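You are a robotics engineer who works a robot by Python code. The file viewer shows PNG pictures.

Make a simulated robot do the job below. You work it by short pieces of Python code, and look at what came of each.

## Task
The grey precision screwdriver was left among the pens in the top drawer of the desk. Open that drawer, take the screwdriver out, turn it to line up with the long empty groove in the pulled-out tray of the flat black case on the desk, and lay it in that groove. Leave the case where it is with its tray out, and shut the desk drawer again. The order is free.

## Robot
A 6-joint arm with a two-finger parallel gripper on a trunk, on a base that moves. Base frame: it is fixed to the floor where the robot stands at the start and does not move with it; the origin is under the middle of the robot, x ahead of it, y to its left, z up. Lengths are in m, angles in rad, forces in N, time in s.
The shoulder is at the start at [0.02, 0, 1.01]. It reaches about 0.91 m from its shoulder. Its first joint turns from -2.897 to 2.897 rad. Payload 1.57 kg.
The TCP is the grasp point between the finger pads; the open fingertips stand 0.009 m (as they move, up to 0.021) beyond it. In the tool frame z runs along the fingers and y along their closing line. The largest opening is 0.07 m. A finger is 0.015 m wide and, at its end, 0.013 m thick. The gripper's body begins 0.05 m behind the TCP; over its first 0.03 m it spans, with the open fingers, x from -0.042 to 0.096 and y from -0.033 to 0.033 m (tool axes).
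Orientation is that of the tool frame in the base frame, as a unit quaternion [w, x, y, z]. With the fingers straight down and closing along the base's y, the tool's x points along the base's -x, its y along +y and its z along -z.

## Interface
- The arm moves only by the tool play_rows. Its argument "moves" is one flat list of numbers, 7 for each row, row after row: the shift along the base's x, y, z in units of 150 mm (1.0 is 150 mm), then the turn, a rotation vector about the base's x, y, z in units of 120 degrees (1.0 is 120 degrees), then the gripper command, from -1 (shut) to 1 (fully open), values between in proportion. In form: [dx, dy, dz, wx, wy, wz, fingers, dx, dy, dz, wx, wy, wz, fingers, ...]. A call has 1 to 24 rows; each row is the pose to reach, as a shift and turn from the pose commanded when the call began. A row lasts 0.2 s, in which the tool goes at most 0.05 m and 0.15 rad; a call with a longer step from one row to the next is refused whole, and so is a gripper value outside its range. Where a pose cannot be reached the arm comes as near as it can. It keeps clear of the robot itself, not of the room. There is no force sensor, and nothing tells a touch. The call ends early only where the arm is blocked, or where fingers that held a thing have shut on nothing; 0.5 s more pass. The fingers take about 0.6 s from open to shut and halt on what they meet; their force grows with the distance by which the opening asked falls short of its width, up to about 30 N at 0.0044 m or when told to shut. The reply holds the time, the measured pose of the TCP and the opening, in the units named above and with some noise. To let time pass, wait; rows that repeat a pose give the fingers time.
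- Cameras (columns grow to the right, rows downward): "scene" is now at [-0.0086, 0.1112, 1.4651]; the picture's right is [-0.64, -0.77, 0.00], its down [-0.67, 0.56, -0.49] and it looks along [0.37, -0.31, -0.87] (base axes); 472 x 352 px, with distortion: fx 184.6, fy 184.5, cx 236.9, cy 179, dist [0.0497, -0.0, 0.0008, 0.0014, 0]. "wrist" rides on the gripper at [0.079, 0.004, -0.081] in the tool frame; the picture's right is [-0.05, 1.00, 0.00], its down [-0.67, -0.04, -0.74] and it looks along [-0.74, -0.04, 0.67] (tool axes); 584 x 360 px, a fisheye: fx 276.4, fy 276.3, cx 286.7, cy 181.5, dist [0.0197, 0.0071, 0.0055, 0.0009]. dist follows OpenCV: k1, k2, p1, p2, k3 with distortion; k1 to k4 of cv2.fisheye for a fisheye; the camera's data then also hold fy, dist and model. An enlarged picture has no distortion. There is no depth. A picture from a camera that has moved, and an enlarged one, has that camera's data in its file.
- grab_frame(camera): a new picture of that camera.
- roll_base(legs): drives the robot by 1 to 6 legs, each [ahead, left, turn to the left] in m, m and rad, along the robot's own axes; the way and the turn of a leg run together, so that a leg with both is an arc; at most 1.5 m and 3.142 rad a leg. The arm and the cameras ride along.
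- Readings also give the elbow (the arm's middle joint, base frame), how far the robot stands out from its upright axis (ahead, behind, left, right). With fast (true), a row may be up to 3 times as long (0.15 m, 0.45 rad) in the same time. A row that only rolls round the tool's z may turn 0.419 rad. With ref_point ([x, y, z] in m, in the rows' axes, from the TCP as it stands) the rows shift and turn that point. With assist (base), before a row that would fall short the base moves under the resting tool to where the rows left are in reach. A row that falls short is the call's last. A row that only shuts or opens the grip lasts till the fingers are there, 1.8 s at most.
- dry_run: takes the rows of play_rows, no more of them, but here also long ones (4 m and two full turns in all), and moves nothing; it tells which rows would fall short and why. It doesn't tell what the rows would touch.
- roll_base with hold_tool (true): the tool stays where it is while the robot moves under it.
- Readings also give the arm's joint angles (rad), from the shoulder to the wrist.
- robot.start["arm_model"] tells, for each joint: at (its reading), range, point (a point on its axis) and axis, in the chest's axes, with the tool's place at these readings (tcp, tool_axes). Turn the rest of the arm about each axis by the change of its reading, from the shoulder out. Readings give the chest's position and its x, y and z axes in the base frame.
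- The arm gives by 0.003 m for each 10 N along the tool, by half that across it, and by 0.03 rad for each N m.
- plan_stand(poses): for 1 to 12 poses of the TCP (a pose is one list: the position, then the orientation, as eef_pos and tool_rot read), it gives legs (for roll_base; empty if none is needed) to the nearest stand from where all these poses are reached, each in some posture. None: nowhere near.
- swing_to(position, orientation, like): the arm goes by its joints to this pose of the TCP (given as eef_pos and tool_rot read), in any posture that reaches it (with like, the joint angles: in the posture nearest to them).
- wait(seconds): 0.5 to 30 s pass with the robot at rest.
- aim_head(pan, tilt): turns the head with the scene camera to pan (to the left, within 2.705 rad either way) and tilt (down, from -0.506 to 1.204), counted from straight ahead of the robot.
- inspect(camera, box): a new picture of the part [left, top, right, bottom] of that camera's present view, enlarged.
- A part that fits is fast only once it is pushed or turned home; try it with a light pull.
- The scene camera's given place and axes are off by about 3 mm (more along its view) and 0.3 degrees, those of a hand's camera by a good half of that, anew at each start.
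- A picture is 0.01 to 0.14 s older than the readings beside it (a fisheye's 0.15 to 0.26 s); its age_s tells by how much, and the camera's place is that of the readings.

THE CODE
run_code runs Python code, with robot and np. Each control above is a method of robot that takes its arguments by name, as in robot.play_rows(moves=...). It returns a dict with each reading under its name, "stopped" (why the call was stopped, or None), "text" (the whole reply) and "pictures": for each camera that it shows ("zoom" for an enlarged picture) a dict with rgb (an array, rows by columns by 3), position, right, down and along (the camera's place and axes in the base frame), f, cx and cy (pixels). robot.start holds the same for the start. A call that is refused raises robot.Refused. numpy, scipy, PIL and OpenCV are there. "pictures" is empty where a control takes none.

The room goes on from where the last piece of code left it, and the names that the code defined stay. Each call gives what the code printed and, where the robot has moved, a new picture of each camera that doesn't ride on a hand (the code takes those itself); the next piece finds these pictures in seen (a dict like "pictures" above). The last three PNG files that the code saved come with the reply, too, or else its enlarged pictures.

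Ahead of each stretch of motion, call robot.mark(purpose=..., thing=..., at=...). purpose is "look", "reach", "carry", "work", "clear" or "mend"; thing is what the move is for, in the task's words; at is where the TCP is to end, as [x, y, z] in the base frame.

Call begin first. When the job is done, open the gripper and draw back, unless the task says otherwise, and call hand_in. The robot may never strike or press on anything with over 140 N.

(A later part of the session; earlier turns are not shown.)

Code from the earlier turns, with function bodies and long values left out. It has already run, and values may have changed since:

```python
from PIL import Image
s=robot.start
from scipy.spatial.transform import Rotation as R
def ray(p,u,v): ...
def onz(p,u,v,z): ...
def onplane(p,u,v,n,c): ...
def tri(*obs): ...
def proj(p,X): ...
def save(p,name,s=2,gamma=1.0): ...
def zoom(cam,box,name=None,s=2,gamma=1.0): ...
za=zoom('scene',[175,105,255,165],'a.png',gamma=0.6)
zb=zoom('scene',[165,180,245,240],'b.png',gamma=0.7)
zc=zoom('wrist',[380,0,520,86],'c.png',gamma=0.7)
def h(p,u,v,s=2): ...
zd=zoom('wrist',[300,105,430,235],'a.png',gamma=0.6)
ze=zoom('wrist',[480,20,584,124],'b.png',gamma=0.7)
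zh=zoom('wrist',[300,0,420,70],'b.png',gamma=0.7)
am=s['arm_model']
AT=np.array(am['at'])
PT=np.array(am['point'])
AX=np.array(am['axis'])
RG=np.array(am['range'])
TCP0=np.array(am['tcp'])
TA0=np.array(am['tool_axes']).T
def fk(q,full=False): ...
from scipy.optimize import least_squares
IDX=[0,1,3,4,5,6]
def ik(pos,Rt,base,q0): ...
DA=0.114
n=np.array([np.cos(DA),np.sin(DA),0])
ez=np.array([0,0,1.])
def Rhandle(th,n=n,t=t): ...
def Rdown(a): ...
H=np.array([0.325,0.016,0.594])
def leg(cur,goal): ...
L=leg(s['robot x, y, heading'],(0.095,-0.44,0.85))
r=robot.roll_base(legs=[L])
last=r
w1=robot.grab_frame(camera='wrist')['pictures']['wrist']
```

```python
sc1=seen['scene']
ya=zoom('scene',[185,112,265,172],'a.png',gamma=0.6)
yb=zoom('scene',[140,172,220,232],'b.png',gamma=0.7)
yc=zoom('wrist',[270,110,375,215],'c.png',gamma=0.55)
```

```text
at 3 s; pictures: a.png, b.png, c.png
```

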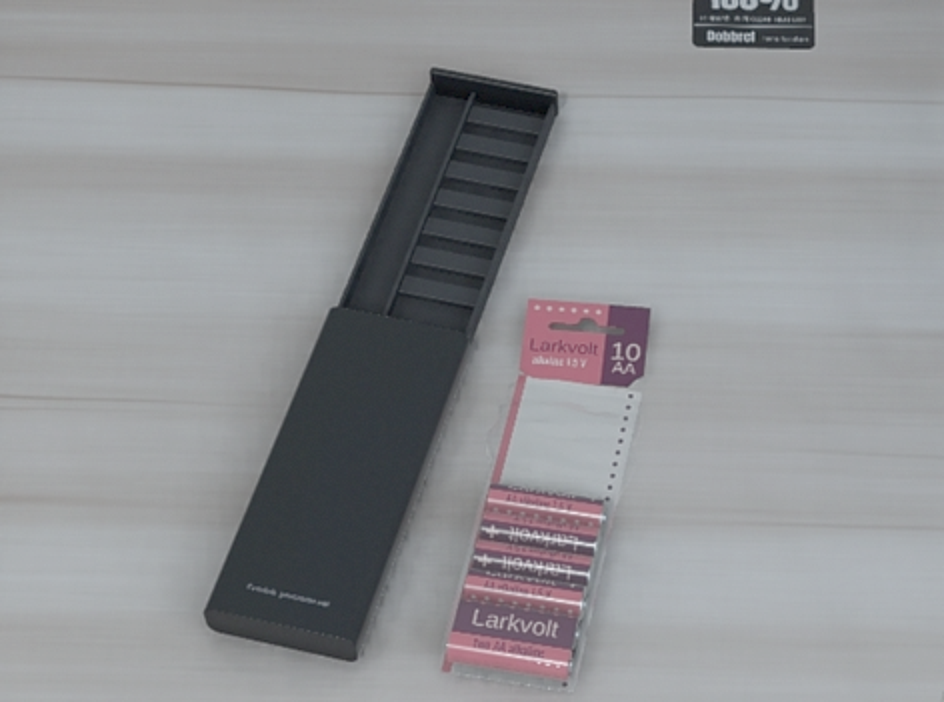

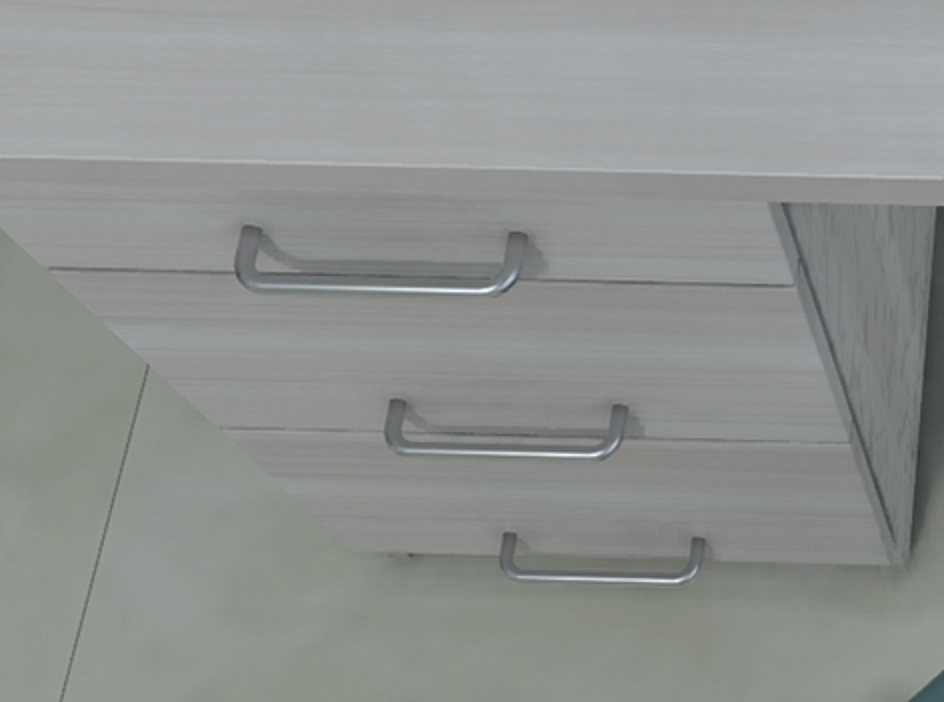

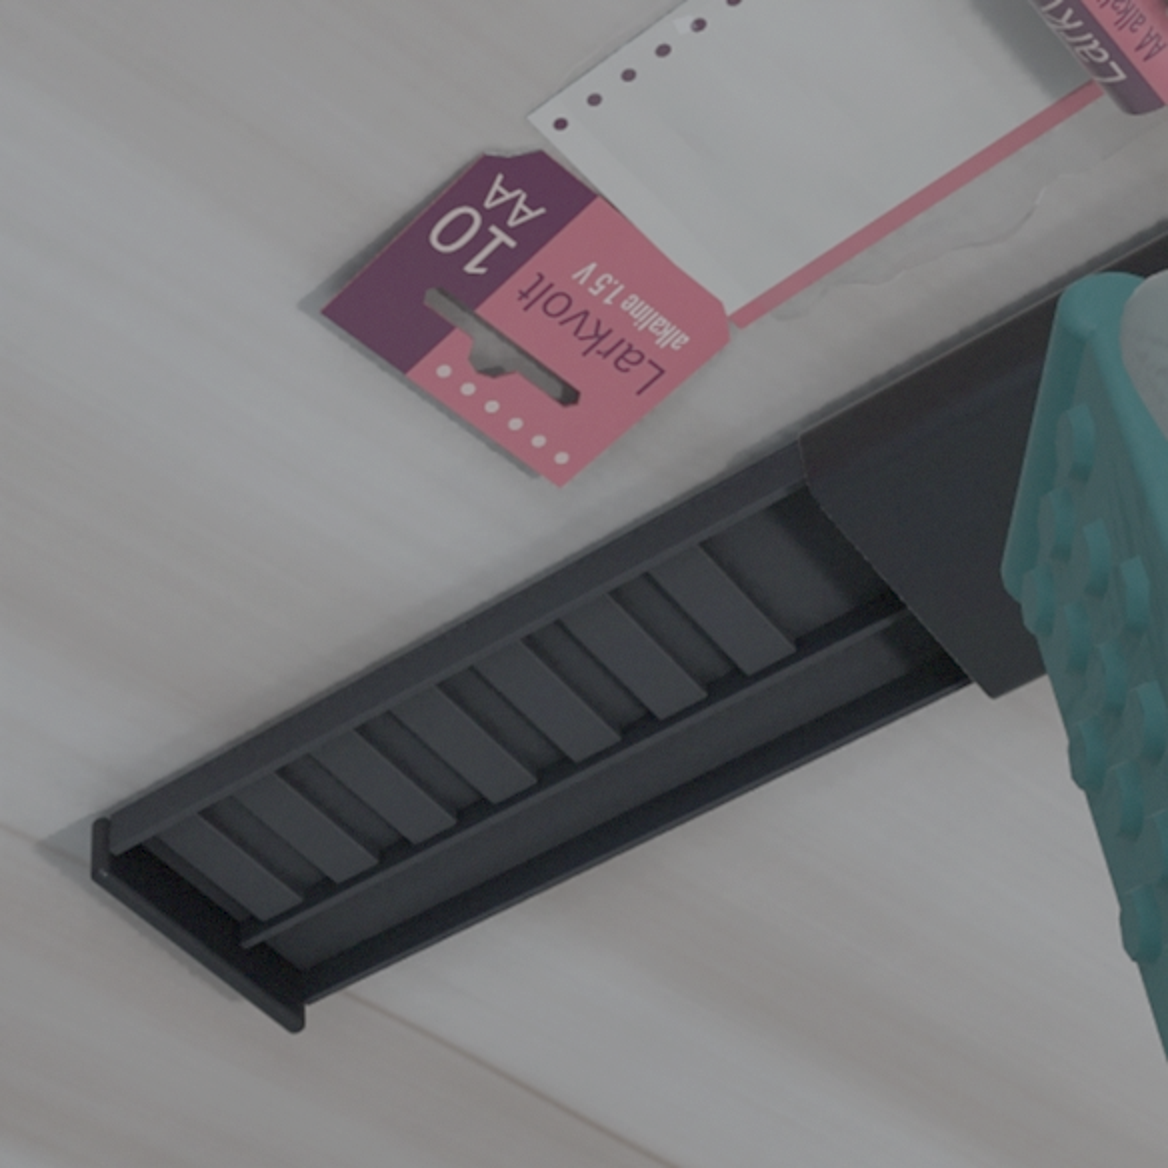

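```python
OBS=[] # name, pic, cam, shot, u, v
def add(p,cam,shot,pts,s=2):
    for k,(u,v) in pts.items(): OBS.append((k,p,cam,shot,(u+.5)/s-.5,(v+.5)/s-.5))
add(zb,'s','s0',dict(h1m=(566,196),h1p=(357,385),h2m=(614,361),h2p=(442,523),h3m=(650,487),h3p=(507,628),g1p=(166,611),g1m=(752,77),g2m=(768,252),g3m=(779,380),dc=(24,603),dcb=(48,619)))
add(zc,'w','w0',dict(h1m=(362,704),h1p=(724,640),h2m=(162,546),h2p=(428,494),h3m=(34,443),h3p=(241,401),g1p=(972,539),g2p=(630,423)))
add(zh,'w','w0',dict(g1m=(650,666),g2m=(478,411),g3m=(366,240)))
add(ze,'w','w0',dict(dc=(956,877),dcb=(903,867)))
add(yb,'s','s1',dict(h1m=(518,238),h1p=(251,232),h2m=(620,409),h2p=(397,404),h3m=(698,541),h3p=(509,536),g1p=(48,268),g1m=(795,286),g2m=(850,444),g2p=(220,428),g3m=(892,566)))
add(za,'s','s0',dict(em=(257,113),ep=(140,163),df=(188,162),F=(485,584),tt=(556,549),c1=(503,206),c2=(413,262),c3=(667,536),dot=(561,272),wd=(424,265)))
add(zd,'w','w0',dict(em=(299,1068),ep=(503,1074),df=(432,1046),F=(842,270),tt=(670,262),c1=(104,810),c2=(313,798),c3=(421,159),dot=(114,679),wd=(296,788)))
add(ya,'s','s1',dict(em=(556,92),ep=(432,69),df=(473,93),F=(248,586),tt=(329,604),c1=(650,308),c2=(528,298),c3=(442,671),dot=(631,396),wd=(537,308)))
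add(yc,'w','w1',dict(em=(94,877),ep=(298,1031),df=(245,943),c1=(321,313),c2=(561,487),dot=(560,124),wd=(562,458)))
def corr(p,e):
    # e: shift(3), turn(3) in the camera's own axes
    Rc=np.stack([p['right'],p['down'],p['along']],1);U,_,V=np.linalg.svd(Rc);Rc=U@V
    q=dict(p);q['position']=np.array(p['position'])+Rc@e[:3]
    Rn=Rc@R.from_rotvec(e[3:]).as_matrix();q['right'],q['down'],q['along']=Rn.T
    return q
SHOTSIG={}
def BA(verbose=True):
    global CAL,SH,PTS
    names=sorted({o[0] for o in OBS if len({b[3] for b in OBS if b[0]==o[0]})>1});shots=sorted({o[3] for o in OBS})
    ob=[o for o in OBS if o[0] in names]
    X0=np.array([tri(*[(o[1],o[4],o[5]) for o in ob if o[0]==k])[0] for k in names])
    Rc=[];
    for o in ob:
        M=np.stack([o[1]['right'],o[1]['down'],o[1]['along']],1);U,_,V=np.linalg.svd(M);Rc.append(U@V)
    Rc=np.array(Rc);P=np.array([o[1]['position'] for o in ob])
    D=np.array([Rc[i].T@ray(o[1],o[4],o[5])[1] for i,o in enumerate(ob)])
    ci=np.array([0 if o[2]=='s' else 1 for o in ob]);si=np.array([shots.index(o[3]) for o in ob]);ni=np.array([names.index(o[0]) for o in ob])
    pr=np.array([[.003,.003,.005,.005,.005,.005],[.0017,.0017,.0028,.003,.003,.003]])
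    ps=np.array([SHOTSIG.get(k,[.0007]*3+[.0015]*3) for k in shots])
    ns=len(shots)
    def f(x,raw=False):
        C=x[:12].reshape(2,6);S=x[12:12+6*ns].reshape(ns,6);X=x[12+6*ns:].reshape(-1,3)
        e=C[ci]+S[si]
        v=np.einsum('nji,nj->ni',Rc,X[ni]-P)-e[:,:3]
        v=R.from_rotvec(-e[:,3:]).apply(v)
        dist=np.linalg.norm(v,axis=1,keepdims=True)
        res=np.cross(v,D)
        if raw: return np.linalg.norm(res,axis=1)
        return np.r_[(res/(0.0002+0.0007*dist)).ravel(),(C/pr).ravel(),(S/ps).ravel()]
    rr=least_squares(f,np.r_[np.zeros(12+6*ns),X0.ravel()],loss='soft_l1',f_scale=2,x_scale=0.001)
    x=rr.x;CAL=dict(s=x[:6],w=x[6:12]);SH=dict(zip(shots,x[12:12+6*ns].reshape(ns,6)));PTS=dict(zip(names,x[12+6*ns:].reshape(-1,3)))
    e=f(x,True)
    if verbose:
        print('cost',rr.cost,CAL)
        for k in shots: print(k,SH[k])
        for i,k in enumerate(names): print(k,PTS[k],(e[ni==i]*1000).round(1))
def cp(p,cam,shot=None): return corr(p,CAL[cam]+SH.get(shot,np.zeros(6)))
SHOTSIG['s0']=SHOTSIG['w0']=[.002]*3+[.003]*3
BA()
```

```text
cost 8.50613087509725 {'s': array([ 0.0005, -0.0001, -0.0028, -0.0059, -0.0019, -0.0027]), 'w': array([ 0.0008, -0.0001,  0.0008, -0.0024, -0.0005,  0.0005])}
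s0 [-0.0002 -0.     -0.0002 -0.0001 -0.0003 -0.0002]
s1 [ 0.     -0.     -0.     -0.0004 -0.0001 -0.0002]
w0 [ 0.0004  0.0004  0.0011 -0.0024 -0.0013  0.0004]
w1 [ 0.0001 -0.0001 -0.0001  0.      0.0002  0.    ]
F [ 0.4673 -0.1513  0.7355] [0.1 0.1 0.1]
c1 [ 0.6458 -0.292   0.7231] [0.1 0.1 0.2 0.1]
c2 [ 0.6427 -0.2379  0.724 ] [0.5 0.2 0.4 0.1]
c3 [ 0.4491 -0.2328  0.7181] [0.3 0.1 0.2]
dc [0.3022 0.2181 0.7173] [0.2 0.2]
dcb [0.3022 0.2176 0.6951] [0.7 0.5]
df [ 0.761  -0.1924  0.7263] [0.1 0.2 0.4 0.2]
dot [ 0.5987 -0.29    0.719 ] [0.1 0.2 0.2 0.1]
em [ 0.7606 -0.2325  0.7331] [0.3 0.2 0.4 0.2]
ep [ 0.7669 -0.1717  0.7333] [0.3 0.2 0.4 0.1]
g1m [ 0.3792 -0.1511  0.5289] [0.2 0.2 0.4]
g1p [0.3389 0.1997 0.5277] [0.7 0.9 0.7]
g2m [ 0.3792 -0.1511  0.3059] [0.9 0.3 0.8]
g2p [0.3378 0.1982 0.3106] [0.3 0.5]
g3m [ 0.3778 -0.1519  0.0763] [1.1 0.6 1.3]
h1m [ 0.3629 -0.036   0.5836] [0.2 0.1 0.4]
h1p [0.3492 0.0833 0.5832] [0.1 0.1 0.2]
h2m [ 0.363  -0.0363  0.3633] [0.2 0.1 0.3]
h2p [0.3494 0.0832 0.3628] [0.1 0.1 0.3]
h3m [ 0.3626 -0.0364  0.1251] [0.1 0.2 0.5]
h3p [0.349  0.0831 0.1251] [0.5 0.3 0.3]
tt [ 0.4637 -0.1852  0.735 ] [0.3 0.1 0.1]
wd [ 0.639  -0.2421  0.723 ] [0.4 0.3 0.4 0.1]
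at 3 s; pictures: none, as the robot has not moved
```

```python
ybc=cp(yb,'s','s1');zbc=cp(zb,'s','s0')
print([onz(*h(ybc,u,v),0.5834) for u,v in [(290,274),(290,293),(470,277),(470,296)]],onz(*h(zbc,497,328),0.5834))
d=PTS['g1p']-PTS['g1m'];DA=np.arctan2(-d[0],d[1]);print(DA)
n=np.array([np.cos(DA),np.sin(DA),0]);t=np.array([-np.sin(DA),np.cos(DA),0])
HB=(PTS['h1m']+PTS['h1p'])/2
print([(onz(*h(ybc,u,v),0.5834)-HB)@n for u,v in [(290,274),(290,293),(470,277),(470,296)]],(PTS['g1m']-HB)@n)
from scipy.spatial.transform import Slerp
def q2R(q): return R.from_quat([q[1],q[2],q[3],q[0]]).as_matrix()
def meas(r): return np.array(r['eef_pos']),q2R(r['tool_rot'])
CMD=list(meas(last));GR=1.0
def gw(w): return float(np.clip(w/0.07*2-1,-1,1))
def rows(path):
    out=[]
    for p,Rm,g in path:
        out+=list((p-CMD[0])/0.15)+list(R.from_matrix(Rm@CMD[1].T).as_rotvec()/np.radians(120))+[g]
    return [float(x) for x in out]
def curve(ctrl,R1,g1=None,N=None,vmax=0.042,wmax=0.13,rspan=(0,1),gspan=(0,1),start=None,ease=0.6):
    p0,R0,g0=start if start is not None else (CMD[0],CMD[1],GR)
    if g1 is None: g1=g0
    C=np.array([p0]+[np.array(c,float) for c in ctrl])
    def bez(u):
        P=C.copy()
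        while len(P)>1: P=P[:-1]*(1-u)+P[1:]*u
        return P[0]
    us=np.linspace(0,1,200);B=np.array([bez(u) for u in us]);Ls=np.r_[0,np.cumsum(np.linalg.norm(np.diff(B,axis=0),axis=1))]+us*1e-9
    sl=Slerp([0,1],R.from_matrix([R0,R1]))
    for k in ([N] if N else range(1,80)):
        path=[]
        for i in range(1,k+1):
            x=i/k;e=(1-ease)*x+ease*(3*x*x-2*x**3)
            a=np.clip((e-rspan[0])/(rspan[1]-rspan[0]),0,1);b=np.clip((e-gspan[0])/(gspan[1]-gspan[0]),0,1)
            path.append((bez(np.interp(e*Ls[-1],Ls,us)),sl(a).as_matrix(),g0+(g1-g0)*b))
        pp=[(p0,R0,g0)]+path
        if all(np.linalg.norm(a[0]-b[0])<=vmax and R.from_matrix(a[1]@b[1].T).magnitude()<=wmax for a,b in zip(pp,pp[1:])): break
    return path
def play(path,quiet=False):
    global CMD,GR,last
    r=robot.play_rows(moves=rows(path));last=r
    if r['stopped'] is None: CMD=[np.array(path[-1][0]),path[-1][1]]
    else: CMD=list(meas(r))
    GR=path[-1][2]
    p,Rm=meas(r)
    if r['stopped'] or not quiet: print(r['text'])
    print('err',p-path[-1][0],R.from_matrix(Rm@path[-1][1].T).as_rotvec(),'width',r['width'])
    return r
def check(path):
    q=np.array(last['joint angles']);b=last['robot x, y, heading']
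    for p,Rm,g in path:
        q,e=ik(p,Rm,b,q);print(p,q.round(2),round(e,4),round(g,2))
    print(robot.dry_run(moves=rows(path))['text'])
H=HB-0.029*n
RH=Rhandle(np.radians(22),n,t)
PRE=H-RH[:,2]*0.075
path=curve([(0.40,-0.15,0.98),PRE-n*0.07+ez*0.17,PRE],RH,gw(0.04),rspan=(0,0.9))
print(len(path));check(path)
```

```text
[array([0.3316, 0.0591, 0.5834]), array([0.3228, 0.0561, 0.5834]), array([ 0.3413, -0.0204,  0.5834]), array([ 0.3325, -0.023 ,  0.5834])] [0.3323 0.023  0.5834]
0.11438436410976346
[np.float64(-0.020268173363188), np.float64(-0.029350750354123833), np.float64(-0.019675100780626925), np.float64(-0.028753644783570398)] 0.0030630536255428784
23
[ 0.5067 -0.4421  1.0015] [ 0.88  0.13  0.    2.04 -0.01  0.95 -0.89] 0.0 0.98
[ 0.4996 -0.4239  0.9996] [ 0.83  0.1   0.    2.09 -0.02  0.9  -0.86] 0.0 0.96
[ 0.4906 -0.4021  0.9967] [ 0.77  0.06  0.    2.15 -0.05  0.84 -0.8 ] 0.0 0.93
[ 0.4796 -0.3773  0.9925] [ 0.69  0.02  0.    2.21 -0.09  0.77 -0.72] 0.0 0.9
[ 0.4668 -0.35    0.9867] [ 0.59 -0.01  0.    2.27 -0.15  0.7  -0.61] 0.0 0.86
[ 0.4522 -0.3209  0.9791] [ 0.47 -0.03  0.    2.33 -0.26  0.63 -0.46] 0.0 0.82
[ 0.4358 -0.2904  0.9695] [ 0.35 -0.04  0.    2.38 -0.41  0.57 -0.24] 0.0 0.78
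[ 0.4179 -0.2593  0.9577] [ 0.2  -0.03  0.    2.43 -0.61  0.53  0.04] 0.0 0.74
[ 0.3988 -0.228   0.9436] [ 0.05  0.01  0.    2.46 -0.85  0.53  0.36] 0.0 0.69
[ 0.3787 -0.197   0.927 ] [-0.1   0.08  0.    2.48 -1.07  0.56  0.67] 0.0 0.64
[ 0.3582 -0.167   0.9081] [-0.24  0.17  0.    2.48 -1.24  0.62  0.93] 0.0 0.6
[ 0.3377 -0.1382  0.8868] [-0.37  0.28  0.    2.45 -1.36  0.69  1.13] 0.0 0.55
[ 0.3178 -0.1111  0.8633] [-0.49  0.41  0.    2.41 -1.43  0.77  1.28] 0.0 0.5
[ 0.299  -0.0861  0.8377] [-0.58  0.54  0.    2.36 -1.48  0.85  1.38] 0.0 0.45
[ 0.282  -0.0634  0.8104] [-0.66  0.67  0.    2.29 -1.5   0.92  1.45] 0.0 0.41
[ 0.2675 -0.0435  0.7818] [-0.72  0.79  0.    2.21 -1.52  0.99  1.49] 0.0 0.36
[ 0.2561 -0.0266  0.7523] [-0.77  0.92  0.    2.12 -1.53  1.05  1.51] 0.0 0.32
[ 0.2484 -0.013   0.7227] [-0.8   1.03  0.    2.03 -1.55  1.11  1.52] 0.0 0.28
[ 0.2448 -0.0026  0.6941] [-0.82  1.14  0.    1.95 -1.57  1.16  1.53] 0.0 0.24
[0.245  0.0046 0.6676] [-0.82  1.23  0.    1.87 -1.59  1.19  1.53] 0.0 0.21
[0.2482 0.0091 0.6445] [-0.81  1.29  0.    1.81 -1.6   1.18  1.53] 0.0 0.18
[0.2531 0.0114 0.6257] [-0.8   1.34  0.    1.76 -1.61  1.18  1.53] 0.0 0.16
[0.2582 0.0124 0.6115] [-0.79  1.38  0.    1.73 -1.62  1.18  1.53] 0.0 0.14
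every row is in reach
at 3 s; pictures: scene
```

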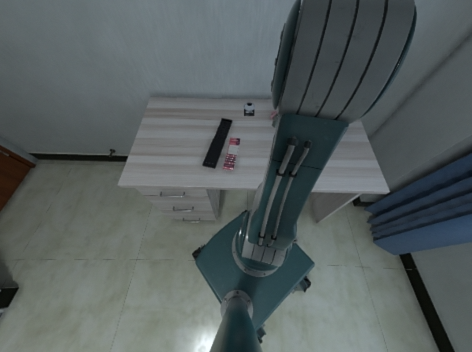

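```python
H=HB-0.0245*n
PRE=H-RH[:,2]*0.07
path=curve([(0.42,-0.14,0.98),PRE-n*0.07+ez*0.17,PRE],RH,gw(0.036),rspan=(0,0.92))
print(len(path))
robot.mark(purpose='reach',thing='handle of the top drawer',at=H.tolist())
r=play(path)
w2=robot.grab_frame(camera='wrist')['pictures']['wrist'];save(w2,'a.png',2,0.7)
```

```text
23
time_s: 9.0
eef_pos: [0.2645, 0.0131, 0.6101]
tool_rot: [-0.417, 0.618, -0.553, 0.374]
width: 0.037
joint angles: [-0.773, 1.381, 0.0, 1.735, -1.642, 1.185, 1.546]
elbow: [0.089, -0.0568, 1.0393]
joints allow a turn about the tool's z of: [1.396, -4.538]
robot x, y, heading: [0.0888, -0.435, 0.831]
stands out: [0.475, 0.367, 0.352, 0.317]
chest position: [0.0876, -0.4323, 1.0095]
chest axes: [[0.6746, 0.7382, -0.0012], [-0.7382, 0.6746, -0.0022], [-0.0008, 0.0024, 1.0]]
head pan, tilt: [-0.695, 1.061]
err [-0.0028 -0.0004  0.0005] [-0.0009 -0.0014 -0.0042] width 0.037
at 9 s; pictures: scene, a.png
```

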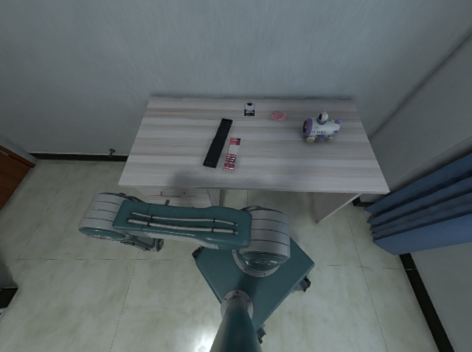

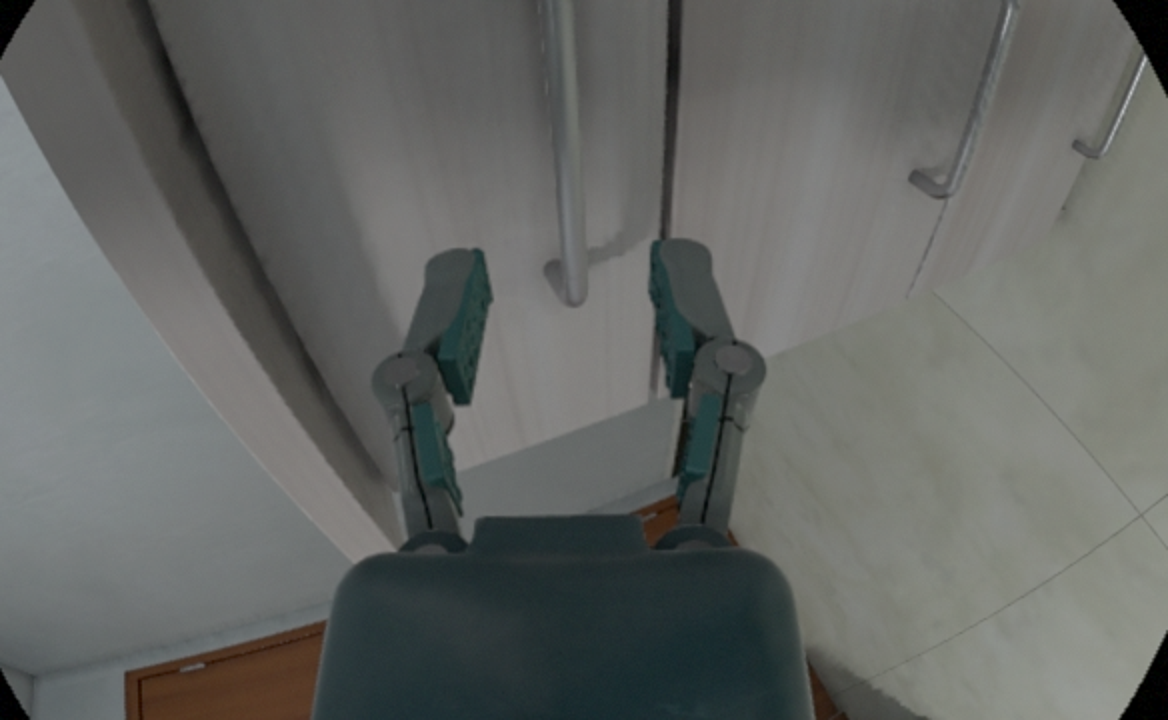

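```python
print(proj(cp(w2,'w'),[PTS['h1p'],PTS['h2p'],PTS['h3p'],H,H+0.05*t,PTS['g1p'],PTS['g2p']])*2+.5)
add(w2,'w','w2',dict(h1p=(554,270),h2p=(916,178),h3p=(1078,146)))
BA(False);print(CAL,PTS['h1p'],PTS['h1m'],SH['w2'])
```

```text
[[ 556.0286  266.2088]
 [ 914.4808  175.257 ]
 [1073.6298  144.1924]
 [ 568.7629  158.6503]
 [ 577.151   282.0976]
 [ 657.6992  395.3437]
 [ 906.5056  298.2077]]
{'s': array([ 0.0003, -0.0007, -0.0029, -0.0077, -0.0012, -0.0036]), 'w': array([ 0.0017, -0.0007,  0.001 , -0.0012, -0.0012, -0.0004])} [0.3473 0.082  0.584 ] [ 0.3611 -0.0369  0.5842] [ 0.0001 -0.0002  0.0001 -0.     -0.0005 -0.0002]
at 9 s; pictures: none, as the robot has not moved
```

```python
HB=(PTS['h1m']+PTS['h1p'])/2;H=HB-0.0245*n
CMD[0]=CMD[0]+np.array([-0.0025,-0.0003,0.0004])
G=H-RH[:,2]*0.006
path=curve([G],RH,gw(0.03),vmax=0.022)
path.append((G,RH,-1))
r=play(path)
w3=robot.grab_frame(camera='wrist')['pictures']['wrist'];save(w3,'a.png',2,0.7)
```

```text
time_s: 10.9
eef_pos: [0.3243, 0.0199, 0.5876]
tool_rot: [-0.415, 0.618, -0.552, 0.376]
width: 0.0085
joint angles: [-0.63, 1.449, 0.0, 1.642, -1.77, 1.176, 1.515]
elbow: [0.1423, -0.0572, 1.016]
joints allow a turn about the tool's z of: [1.396, -4.538]
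robot x, y, heading: [0.0889, -0.435, 0.831]
stands out: [0.518, 0.366, 0.334, 0.317]
chest position: [0.0878, -0.4324, 1.0095]
chest axes: [[0.6746, 0.7382, -0.0013], [-0.7382, 0.6746, -0.0019], [-0.0005, 0.0022, 1.0]]
head pan, tilt: [-0.695, 1.061]
err [-0.      0.0008  0.0013] [-0.0063 -0.0025 -0.0061] width 0.0085
at 11 s; pictures: scene, a.png
```

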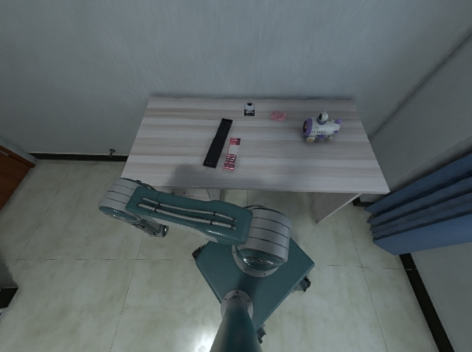

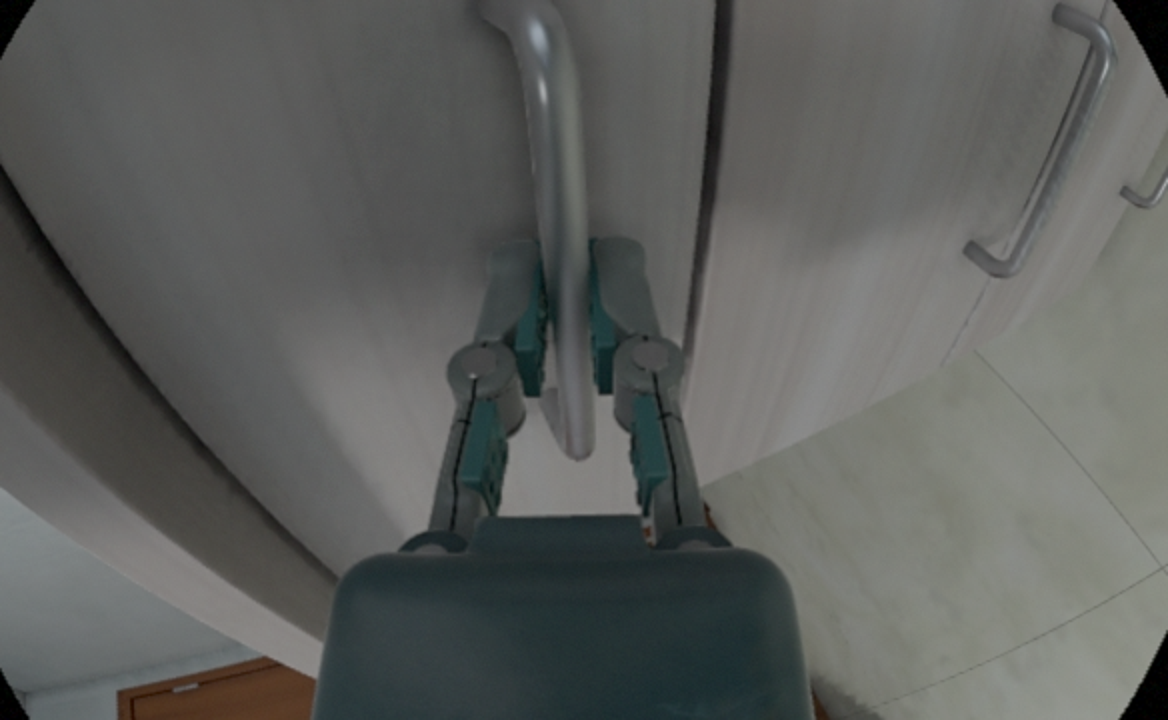

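```python
robot.mark(purpose='work',thing='top drawer (pull open)',at=(G-n*0.27).tolist())
path=curve([G-n*0.27],RH,-1,vmax=0.028,ease=0.85)
print(len(path))
r=play(path)
w4=robot.grab_frame(camera='wrist')['pictures']['wrist'];save(w4,'a.png',2,0.7)
xa=zoom('scene',[110,170,240,270],'b.png',gamma=0.7)
```

```text
14
time_s: 14.1
eef_pos: [0.0585, -0.013, 0.5878]
tool_rot: [-0.416, 0.618, -0.552, 0.376]
width: 0.0085
joint angles: [-1.255, 1.461, 0.0, 1.562, -1.126, 1.236, 1.456]
elbow: [-0.0768, -0.1024, 1.0115]
joints allow a turn about the tool's z of: [1.571, -4.363]
robot x, y, heading: [0.0889, -0.4351, 0.831]
stands out: [0.373, 0.367, 0.489, 0.317]
chest position: [0.086, -0.4306, 1.0081]
chest axes: [[0.6746, 0.7382, -0.0009], [-0.7382, 0.6746, -0.0029], [-0.0015, 0.0026, 1.0]]
head pan, tilt: [-0.695, 1.061]
err [ 0.0024 -0.0013  0.0015] [-0.0051 -0.0036 -0.0054] width 0.0085
at 14 s; pictures: scene, a.png, b.png
```

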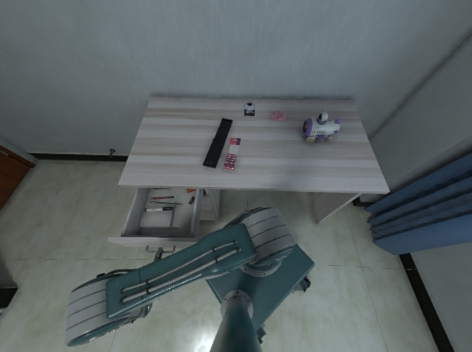

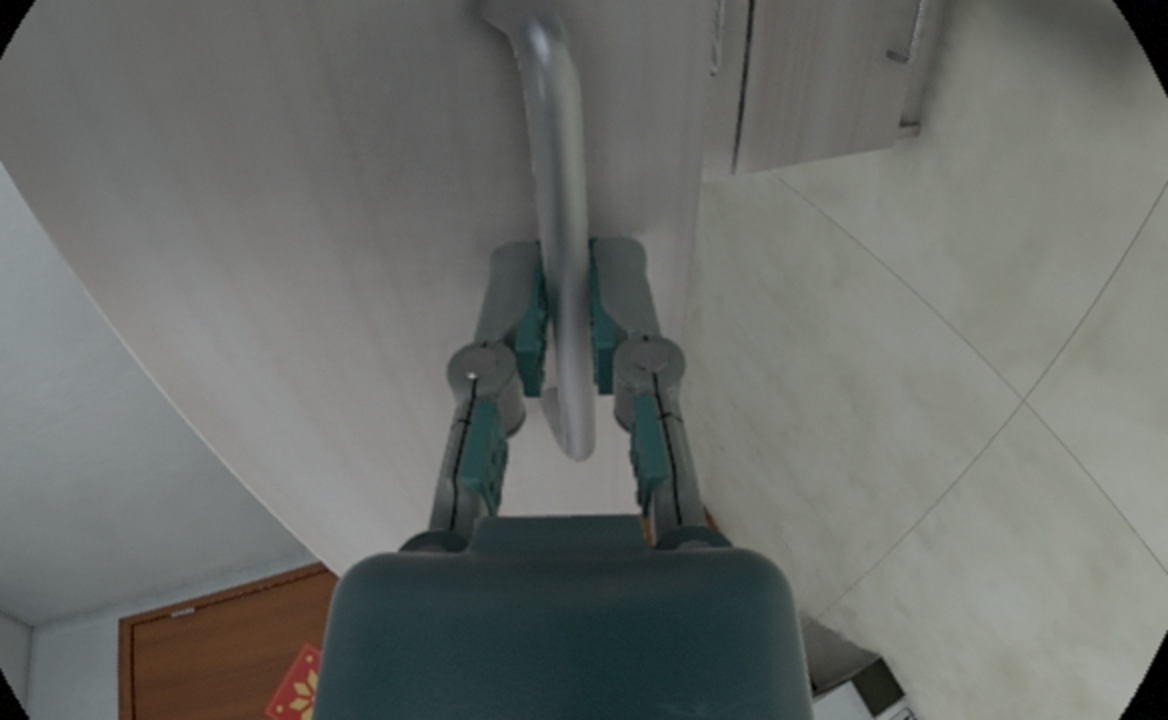

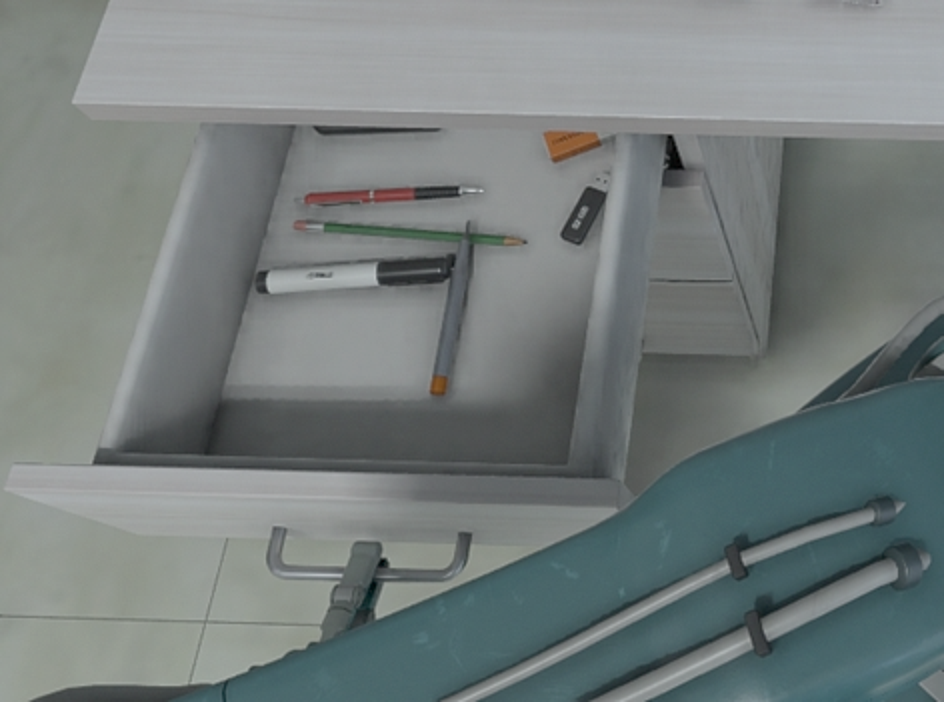

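```python
xb=zoom('scene',[138,180,212,236],'a.png',s=3,gamma=0.7)
xac=cp(xa,'s')
for z in (0.545,0.555,0.565):
    print(z,[onz(*h(xac,u,v),z) for u,v in [(438,393),(469,220),(453,266),(526,242),(205,455),(568,464)]])
pl=n@(HB-0.268*n)+0.003
print('front top',onplane(*h(xac,6,489),n,pl),onplane(*h(xac,618,505),n,pl))
```

```text
0.545 [array([ 0.1906, -0.0068,  0.545 ]), array([0.3201, 0.0104, 0.545 ]), array([0.2832, 0.0113, 0.545 ]), array([ 0.3091, -0.0369,  0.545 ]), array([0.1266, 0.1387, 0.545 ]), array([ 0.1558, -0.1103,  0.545 ])]
0.555 [array([ 0.1885, -0.0107,  0.555 ]), array([0.3166, 0.0064, 0.555 ]), array([0.2801, 0.0073, 0.555 ]), array([ 0.3057, -0.0404,  0.555 ]), array([0.1252, 0.1333, 0.555 ]), array([ 0.1541, -0.1131,  0.555 ])]
0.565 [array([ 0.1864, -0.0145,  0.565 ]), array([0.3131, 0.0024, 0.565 ]), array([0.277 , 0.0032, 0.565 ]), array([ 0.3023, -0.044 ,  0.565 ]), array([0.1238, 0.1279, 0.565 ]), array([ 0.1524, -0.1158,  0.565 ])]
front top [0.0714 0.1621 0.6948] [ 0.1114 -0.1858  0.6973]
at 14 s; pictures: a.png
```

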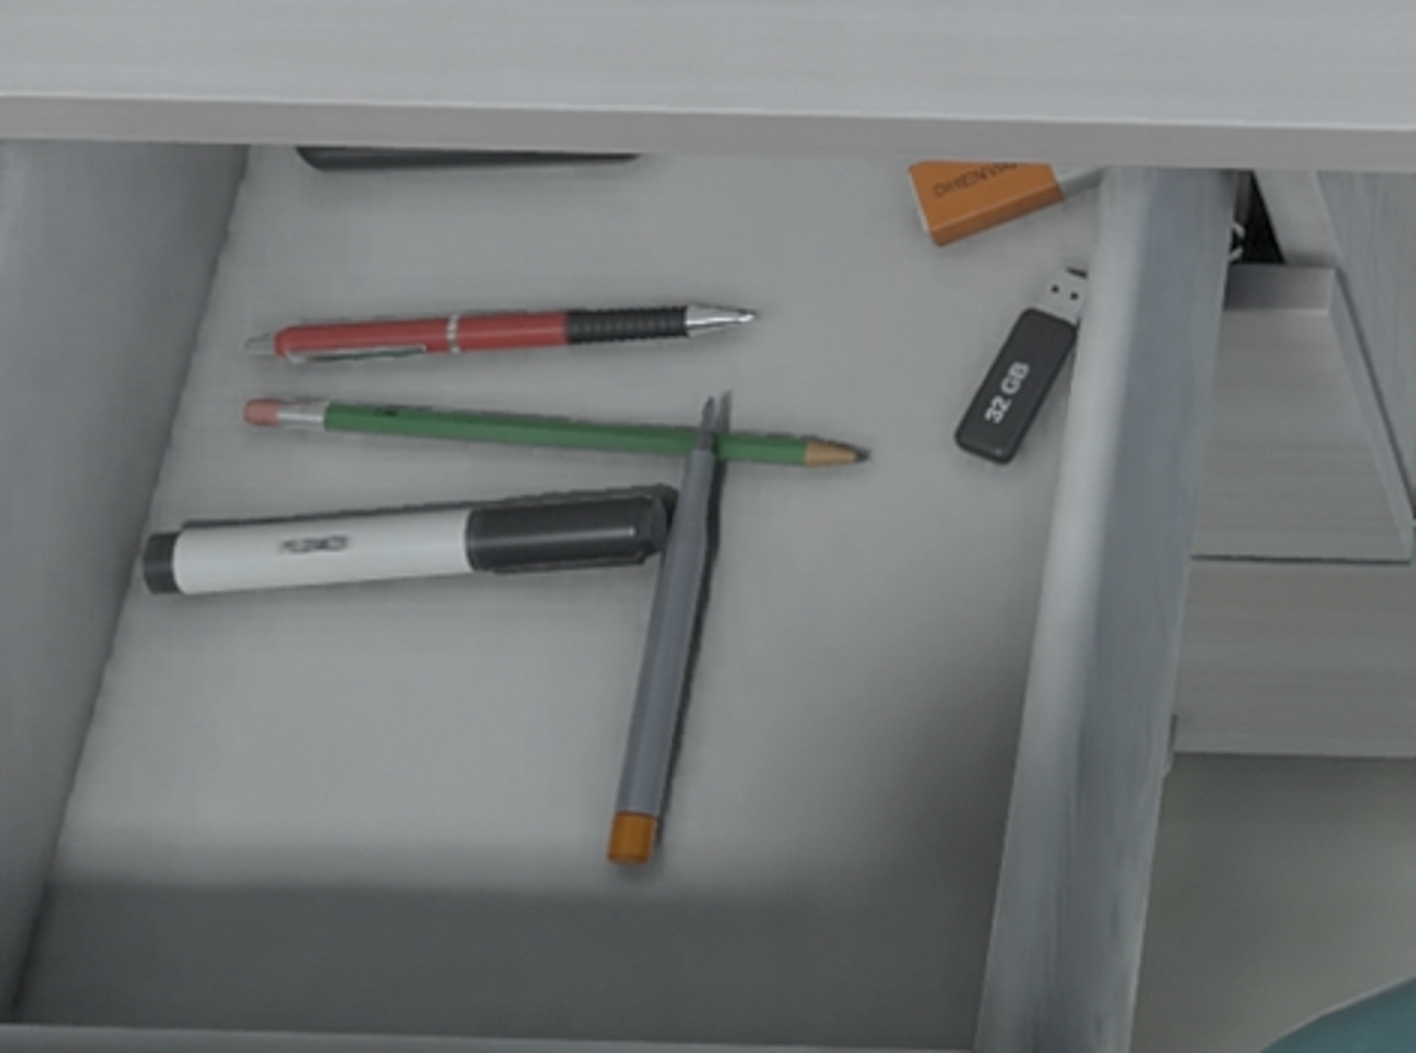

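```python
xc=zoom('scene',[70,235,200,335],'a.png',s=3,gamma=0.6)
xcc=cp(xc,'s')
p,Rm=meas(last)
from PIL import ImageDraw
im=Image.open('a.png');dr=ImageDraw.Draw(im)
for zz in (0,-0.05,-0.08,-0.12,-0.15,-0.19):
    for xx in (-0.08,-0.06,-0.04,0):
        u,v=proj(xcc,p+Rm@np.array([xx,0,zz]))[0]*3+1
        dr.ellipse([u-3,v-3,u+3,v+3],fill='red');dr.text((u+4,v),f'{xx},{zz}',fill='yellow')
im.save('a.png')
```

```text
at 14 s; pictures: a.png
```

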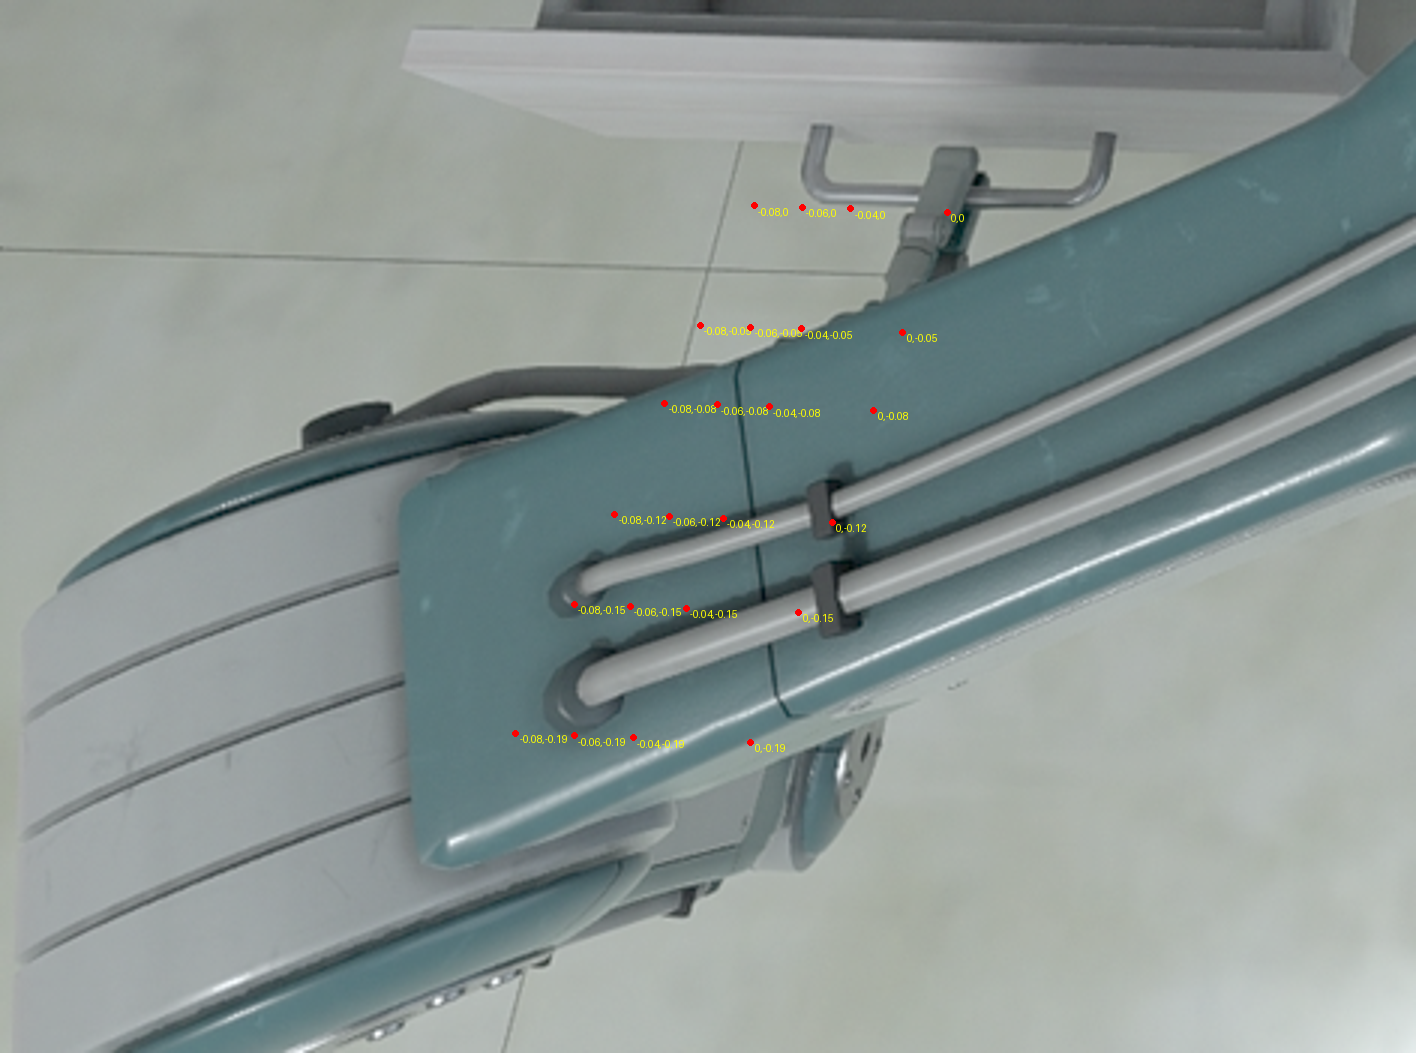

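```python
xbc=cp(xb,'s')
A=onz(*h(xbc,630,860,3),0.553);B=onz(*h(xbc,711,399,3),0.558)
SA=np.arctan2(*(B-A)[[1,0]]);print(A,B,SA,np.linalg.norm(B-A))
u_=(B-A)/np.linalg.norm(B-A)
GS=A+u_*0.056
HOPEN=CMD[0].copy()
P0=CMD[0].copy();g=gw(0.034)
pa=[(P0,RH,g),(P0-RH[:,2]*0.012,RH,g),(P0-RH[:,2]*0.034+ez*0.002,RH,g)]
UP=np.array([GS[0],GS[1],0.745])
pb=curve([P0-n*0.075+ez*0.05,P0-n*0.06+ez*0.25,UP+ez*0.09-n*0.03,UP],Rdown(SA),g,start=pa[-1],rspan=(0,0.88),ease=0.35)
print(len(pa+pb));check(pa+pb)
```

```text
[ 0.1883 -0.0103  0.553 ] [0.3151 0.0052 0.558 ] 0.1219134925581239 0.12779894977416154
23
[ 0.0561 -0.0117  0.5863] [-1.26  1.47  0.    1.55 -1.12  1.24  1.45] 0.0 -0.03
[ 0.045  -0.013   0.5908] [-1.28  1.46  0.    1.54 -1.1   1.25  1.44] 0.0 -0.03
[ 0.0248 -0.0153  0.6011] [-1.32  1.44  0.    1.54 -1.05  1.27  1.42] 0.0 -0.03
[ 0.0163 -0.0163  0.6118] [-1.33  1.4   0.    1.55 -1.    1.25  1.43] 0.0 -0.03
[ 0.0107 -0.017   0.6264] [-1.32  1.34  0.    1.58 -0.94  1.23  1.45] 0.0 -0.03
[ 0.0081 -0.0174  0.6435] [-1.31  1.28  0.    1.62 -0.89  1.2   1.48] 0.0 -0.03
[ 0.0082 -0.0176  0.6623] [-1.29  1.21  0.    1.66 -0.84  1.17  1.51] 0.0 -0.03
[ 0.0114 -0.0176  0.682 ] [-1.26  1.14  0.    1.71 -0.8   1.13  1.53] 0.0 -0.03
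[ 0.0176 -0.0174  0.7021] [-1.23  1.06  0.    1.76 -0.75  1.08  1.56] 0.0 -0.03
[ 0.027  -0.0169  0.7219] [-1.19  0.98  0.    1.81 -0.71  1.04  1.58] 0.0 -0.03
[ 0.0395 -0.0163  0.7406] [-1.14  0.9   0.    1.87 -0.67  0.98  1.6 ] 0.0 -0.03
[ 0.0549 -0.0155  0.7575] [-1.08  0.83  0.    1.91 -0.63  0.93  1.6 ] 0.0 -0.03
[ 0.073  -0.0145  0.7719] [-1.01  0.76  0.    1.96 -0.59  0.87  1.6 ] 0.0 -0.03
[ 0.093  -0.0133  0.7833] [-0.94  0.7   0.    2.   -0.54  0.8   1.59] 0.0 -0.03
[ 0.1144 -0.0121  0.7914] [-0.86  0.66  0.    2.03 -0.49  0.74  1.56] 0.0 -0.03
[ 0.1364 -0.0108  0.796 ] [-0.77  0.62  0.    2.05 -0.42  0.67  1.52] 0.0 -0.03
[ 0.1582 -0.0095  0.7971] [-0.69  0.6   0.    2.07 -0.34  0.61  1.46] 0.0 -0.03
[ 0.179  -0.0082  0.7947] [-0.61  0.6   0.    2.07 -0.25  0.55  1.39] 0.0 -0.03
[ 0.1982 -0.0069  0.789 ] [-0.54  0.61  0.    2.08 -0.13  0.49  1.29] 0.0 -0.03
[ 0.2149 -0.0058  0.7805] [-0.47  0.63  0.    2.08  0.    0.44  1.18] 0.0 -0.03
[ 0.2283 -0.0049  0.7697] [-0.44  0.66  0.    2.06  0.    0.43  1.15] 0.0 -0.03
[ 0.238  -0.0041  0.7575] [-0.42  0.7   0.    2.04  0.    0.41  1.13] 0.0 -0.03
[ 0.2438 -0.0035  0.745 ] [-0.41  0.73  0.    2.02  0.    0.39  1.12] 0.0 -0.03
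every row is in reach
at 14 s; pictures: scene
```

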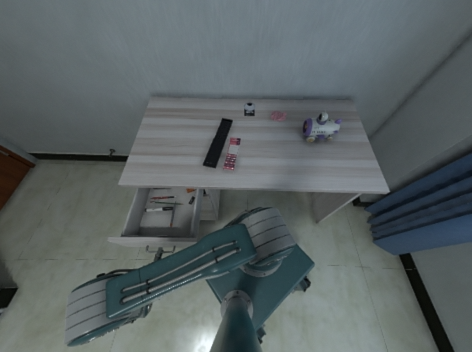

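```python
robot.mark(purpose='clear',thing='handle of the top drawer',at=pa[-1][0].tolist())
r=play(pa,True)
robot.mark(purpose='reach',thing='grey precision screwdriver',at=(GS+ez*0.017).tolist())
r=play(pb)
w5=robot.grab_frame(camera='wrist')['pictures']['wrist'];save(w5,'a.png',2,0.7)
xd=zoom('scene',[110,170,240,270],'b.png',gamma=0.7)
```

```text
err [-0.0009  0.0013  0.0015] [-0.0051 -0.0036 -0.0054] width 0.034
time_s: 20.0
eef_pos: [0.2451, -0.0026, 0.7451]
tool_rot: [0.0, -0.062, 0.998, -0.001]
width: 0.034
joint angles: [-0.407, 0.724, 0.0, 2.03, 0.003, 0.387, 1.112]
elbow: [0.1903, -0.1627, 1.2574]
joints allow a turn about the tool's z of: [1.92, -4.014]
robot x, y, heading: [0.0888, -0.435, 0.831]
stands out: [0.481, 0.366, 0.334, 0.317]
chest position: [0.0883, -0.4312, 1.0096]
chest axes: [[0.6746, 0.7382, -0.0013], [-0.7382, 0.6746, -0.0015], [-0.0002, 0.002, 1.0]]
head pan, tilt: [-0.695, 1.061]
err [0.0013 0.0009 0.0001] [-0.002  -0.0001  0.0022] width 0.034
at 20 s; pictures: scene, a.png, b.png
```

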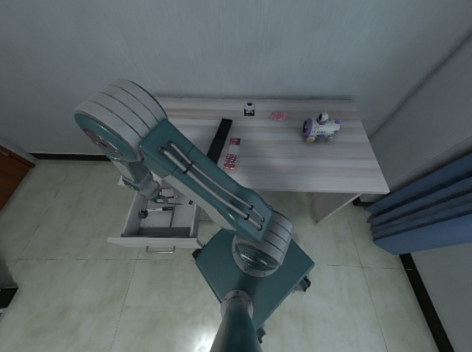

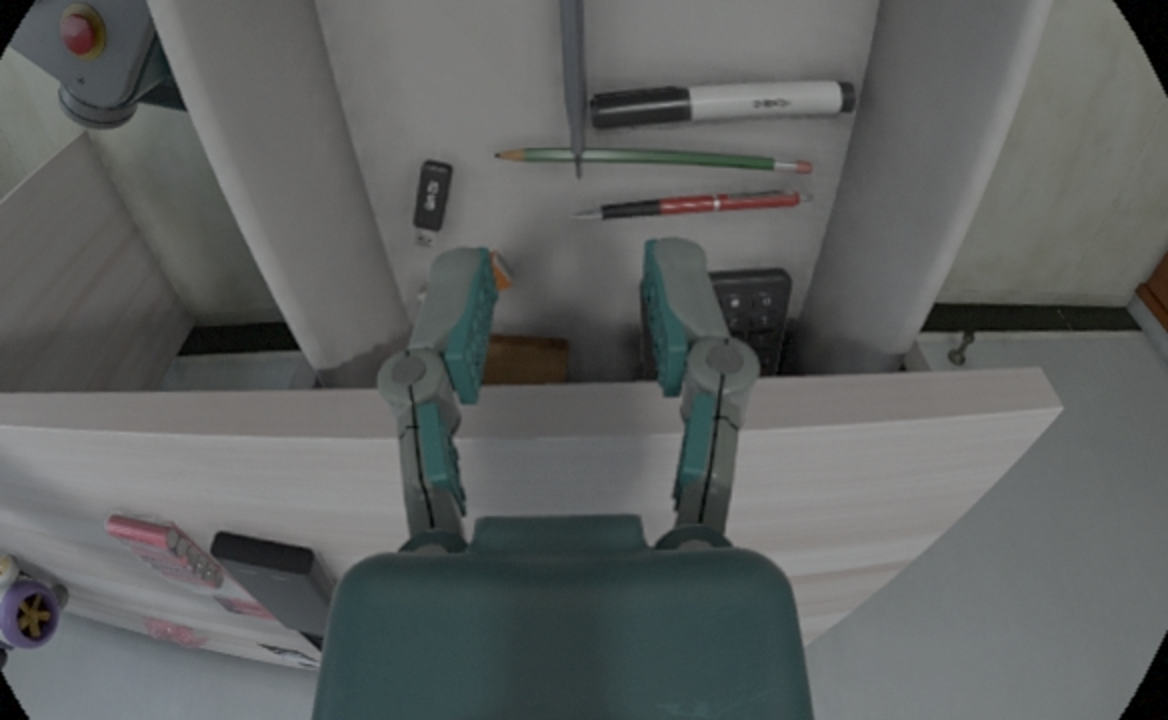

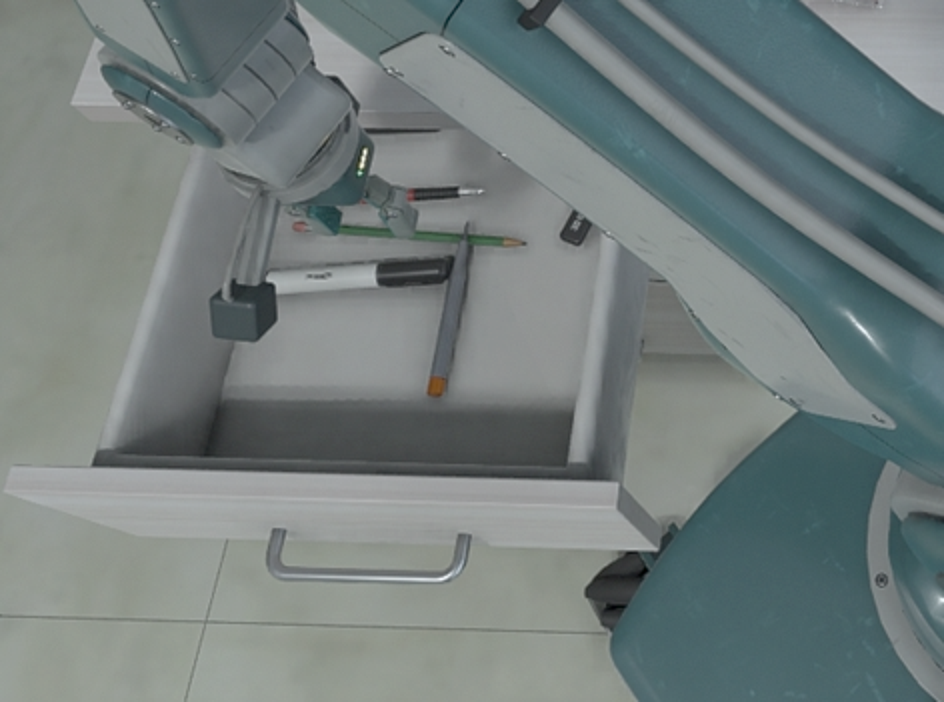

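```python
xe=zoom('scene',[134,184,208,240],'a.png',s=3,gamma=0.7)
xf=zoom('wrist',[225,5,355,135],'b.png',gamma=0.7)
xdc=cp(xd,'s');p,Rm=meas(last)
for zz in (0.81,0.83,0.85):
    print(zz,[Rm.T@(onz(*h(xdc,u,v),zz)-p) for u,v in [(214,338),(255,341)]])
```

```text
0.81 [array([ 0.0954,  0.0276, -0.0649]), array([ 0.0966,  0.0062, -0.0649])]
0.83 [array([ 0.1013,  0.0168, -0.0849]), array([ 0.1024, -0.004 , -0.0849])]
0.85 [array([ 0.1072,  0.0059, -0.1049]), array([ 0.1083, -0.0142, -0.1049])]
at 20 s; pictures: a.png, b.png
```

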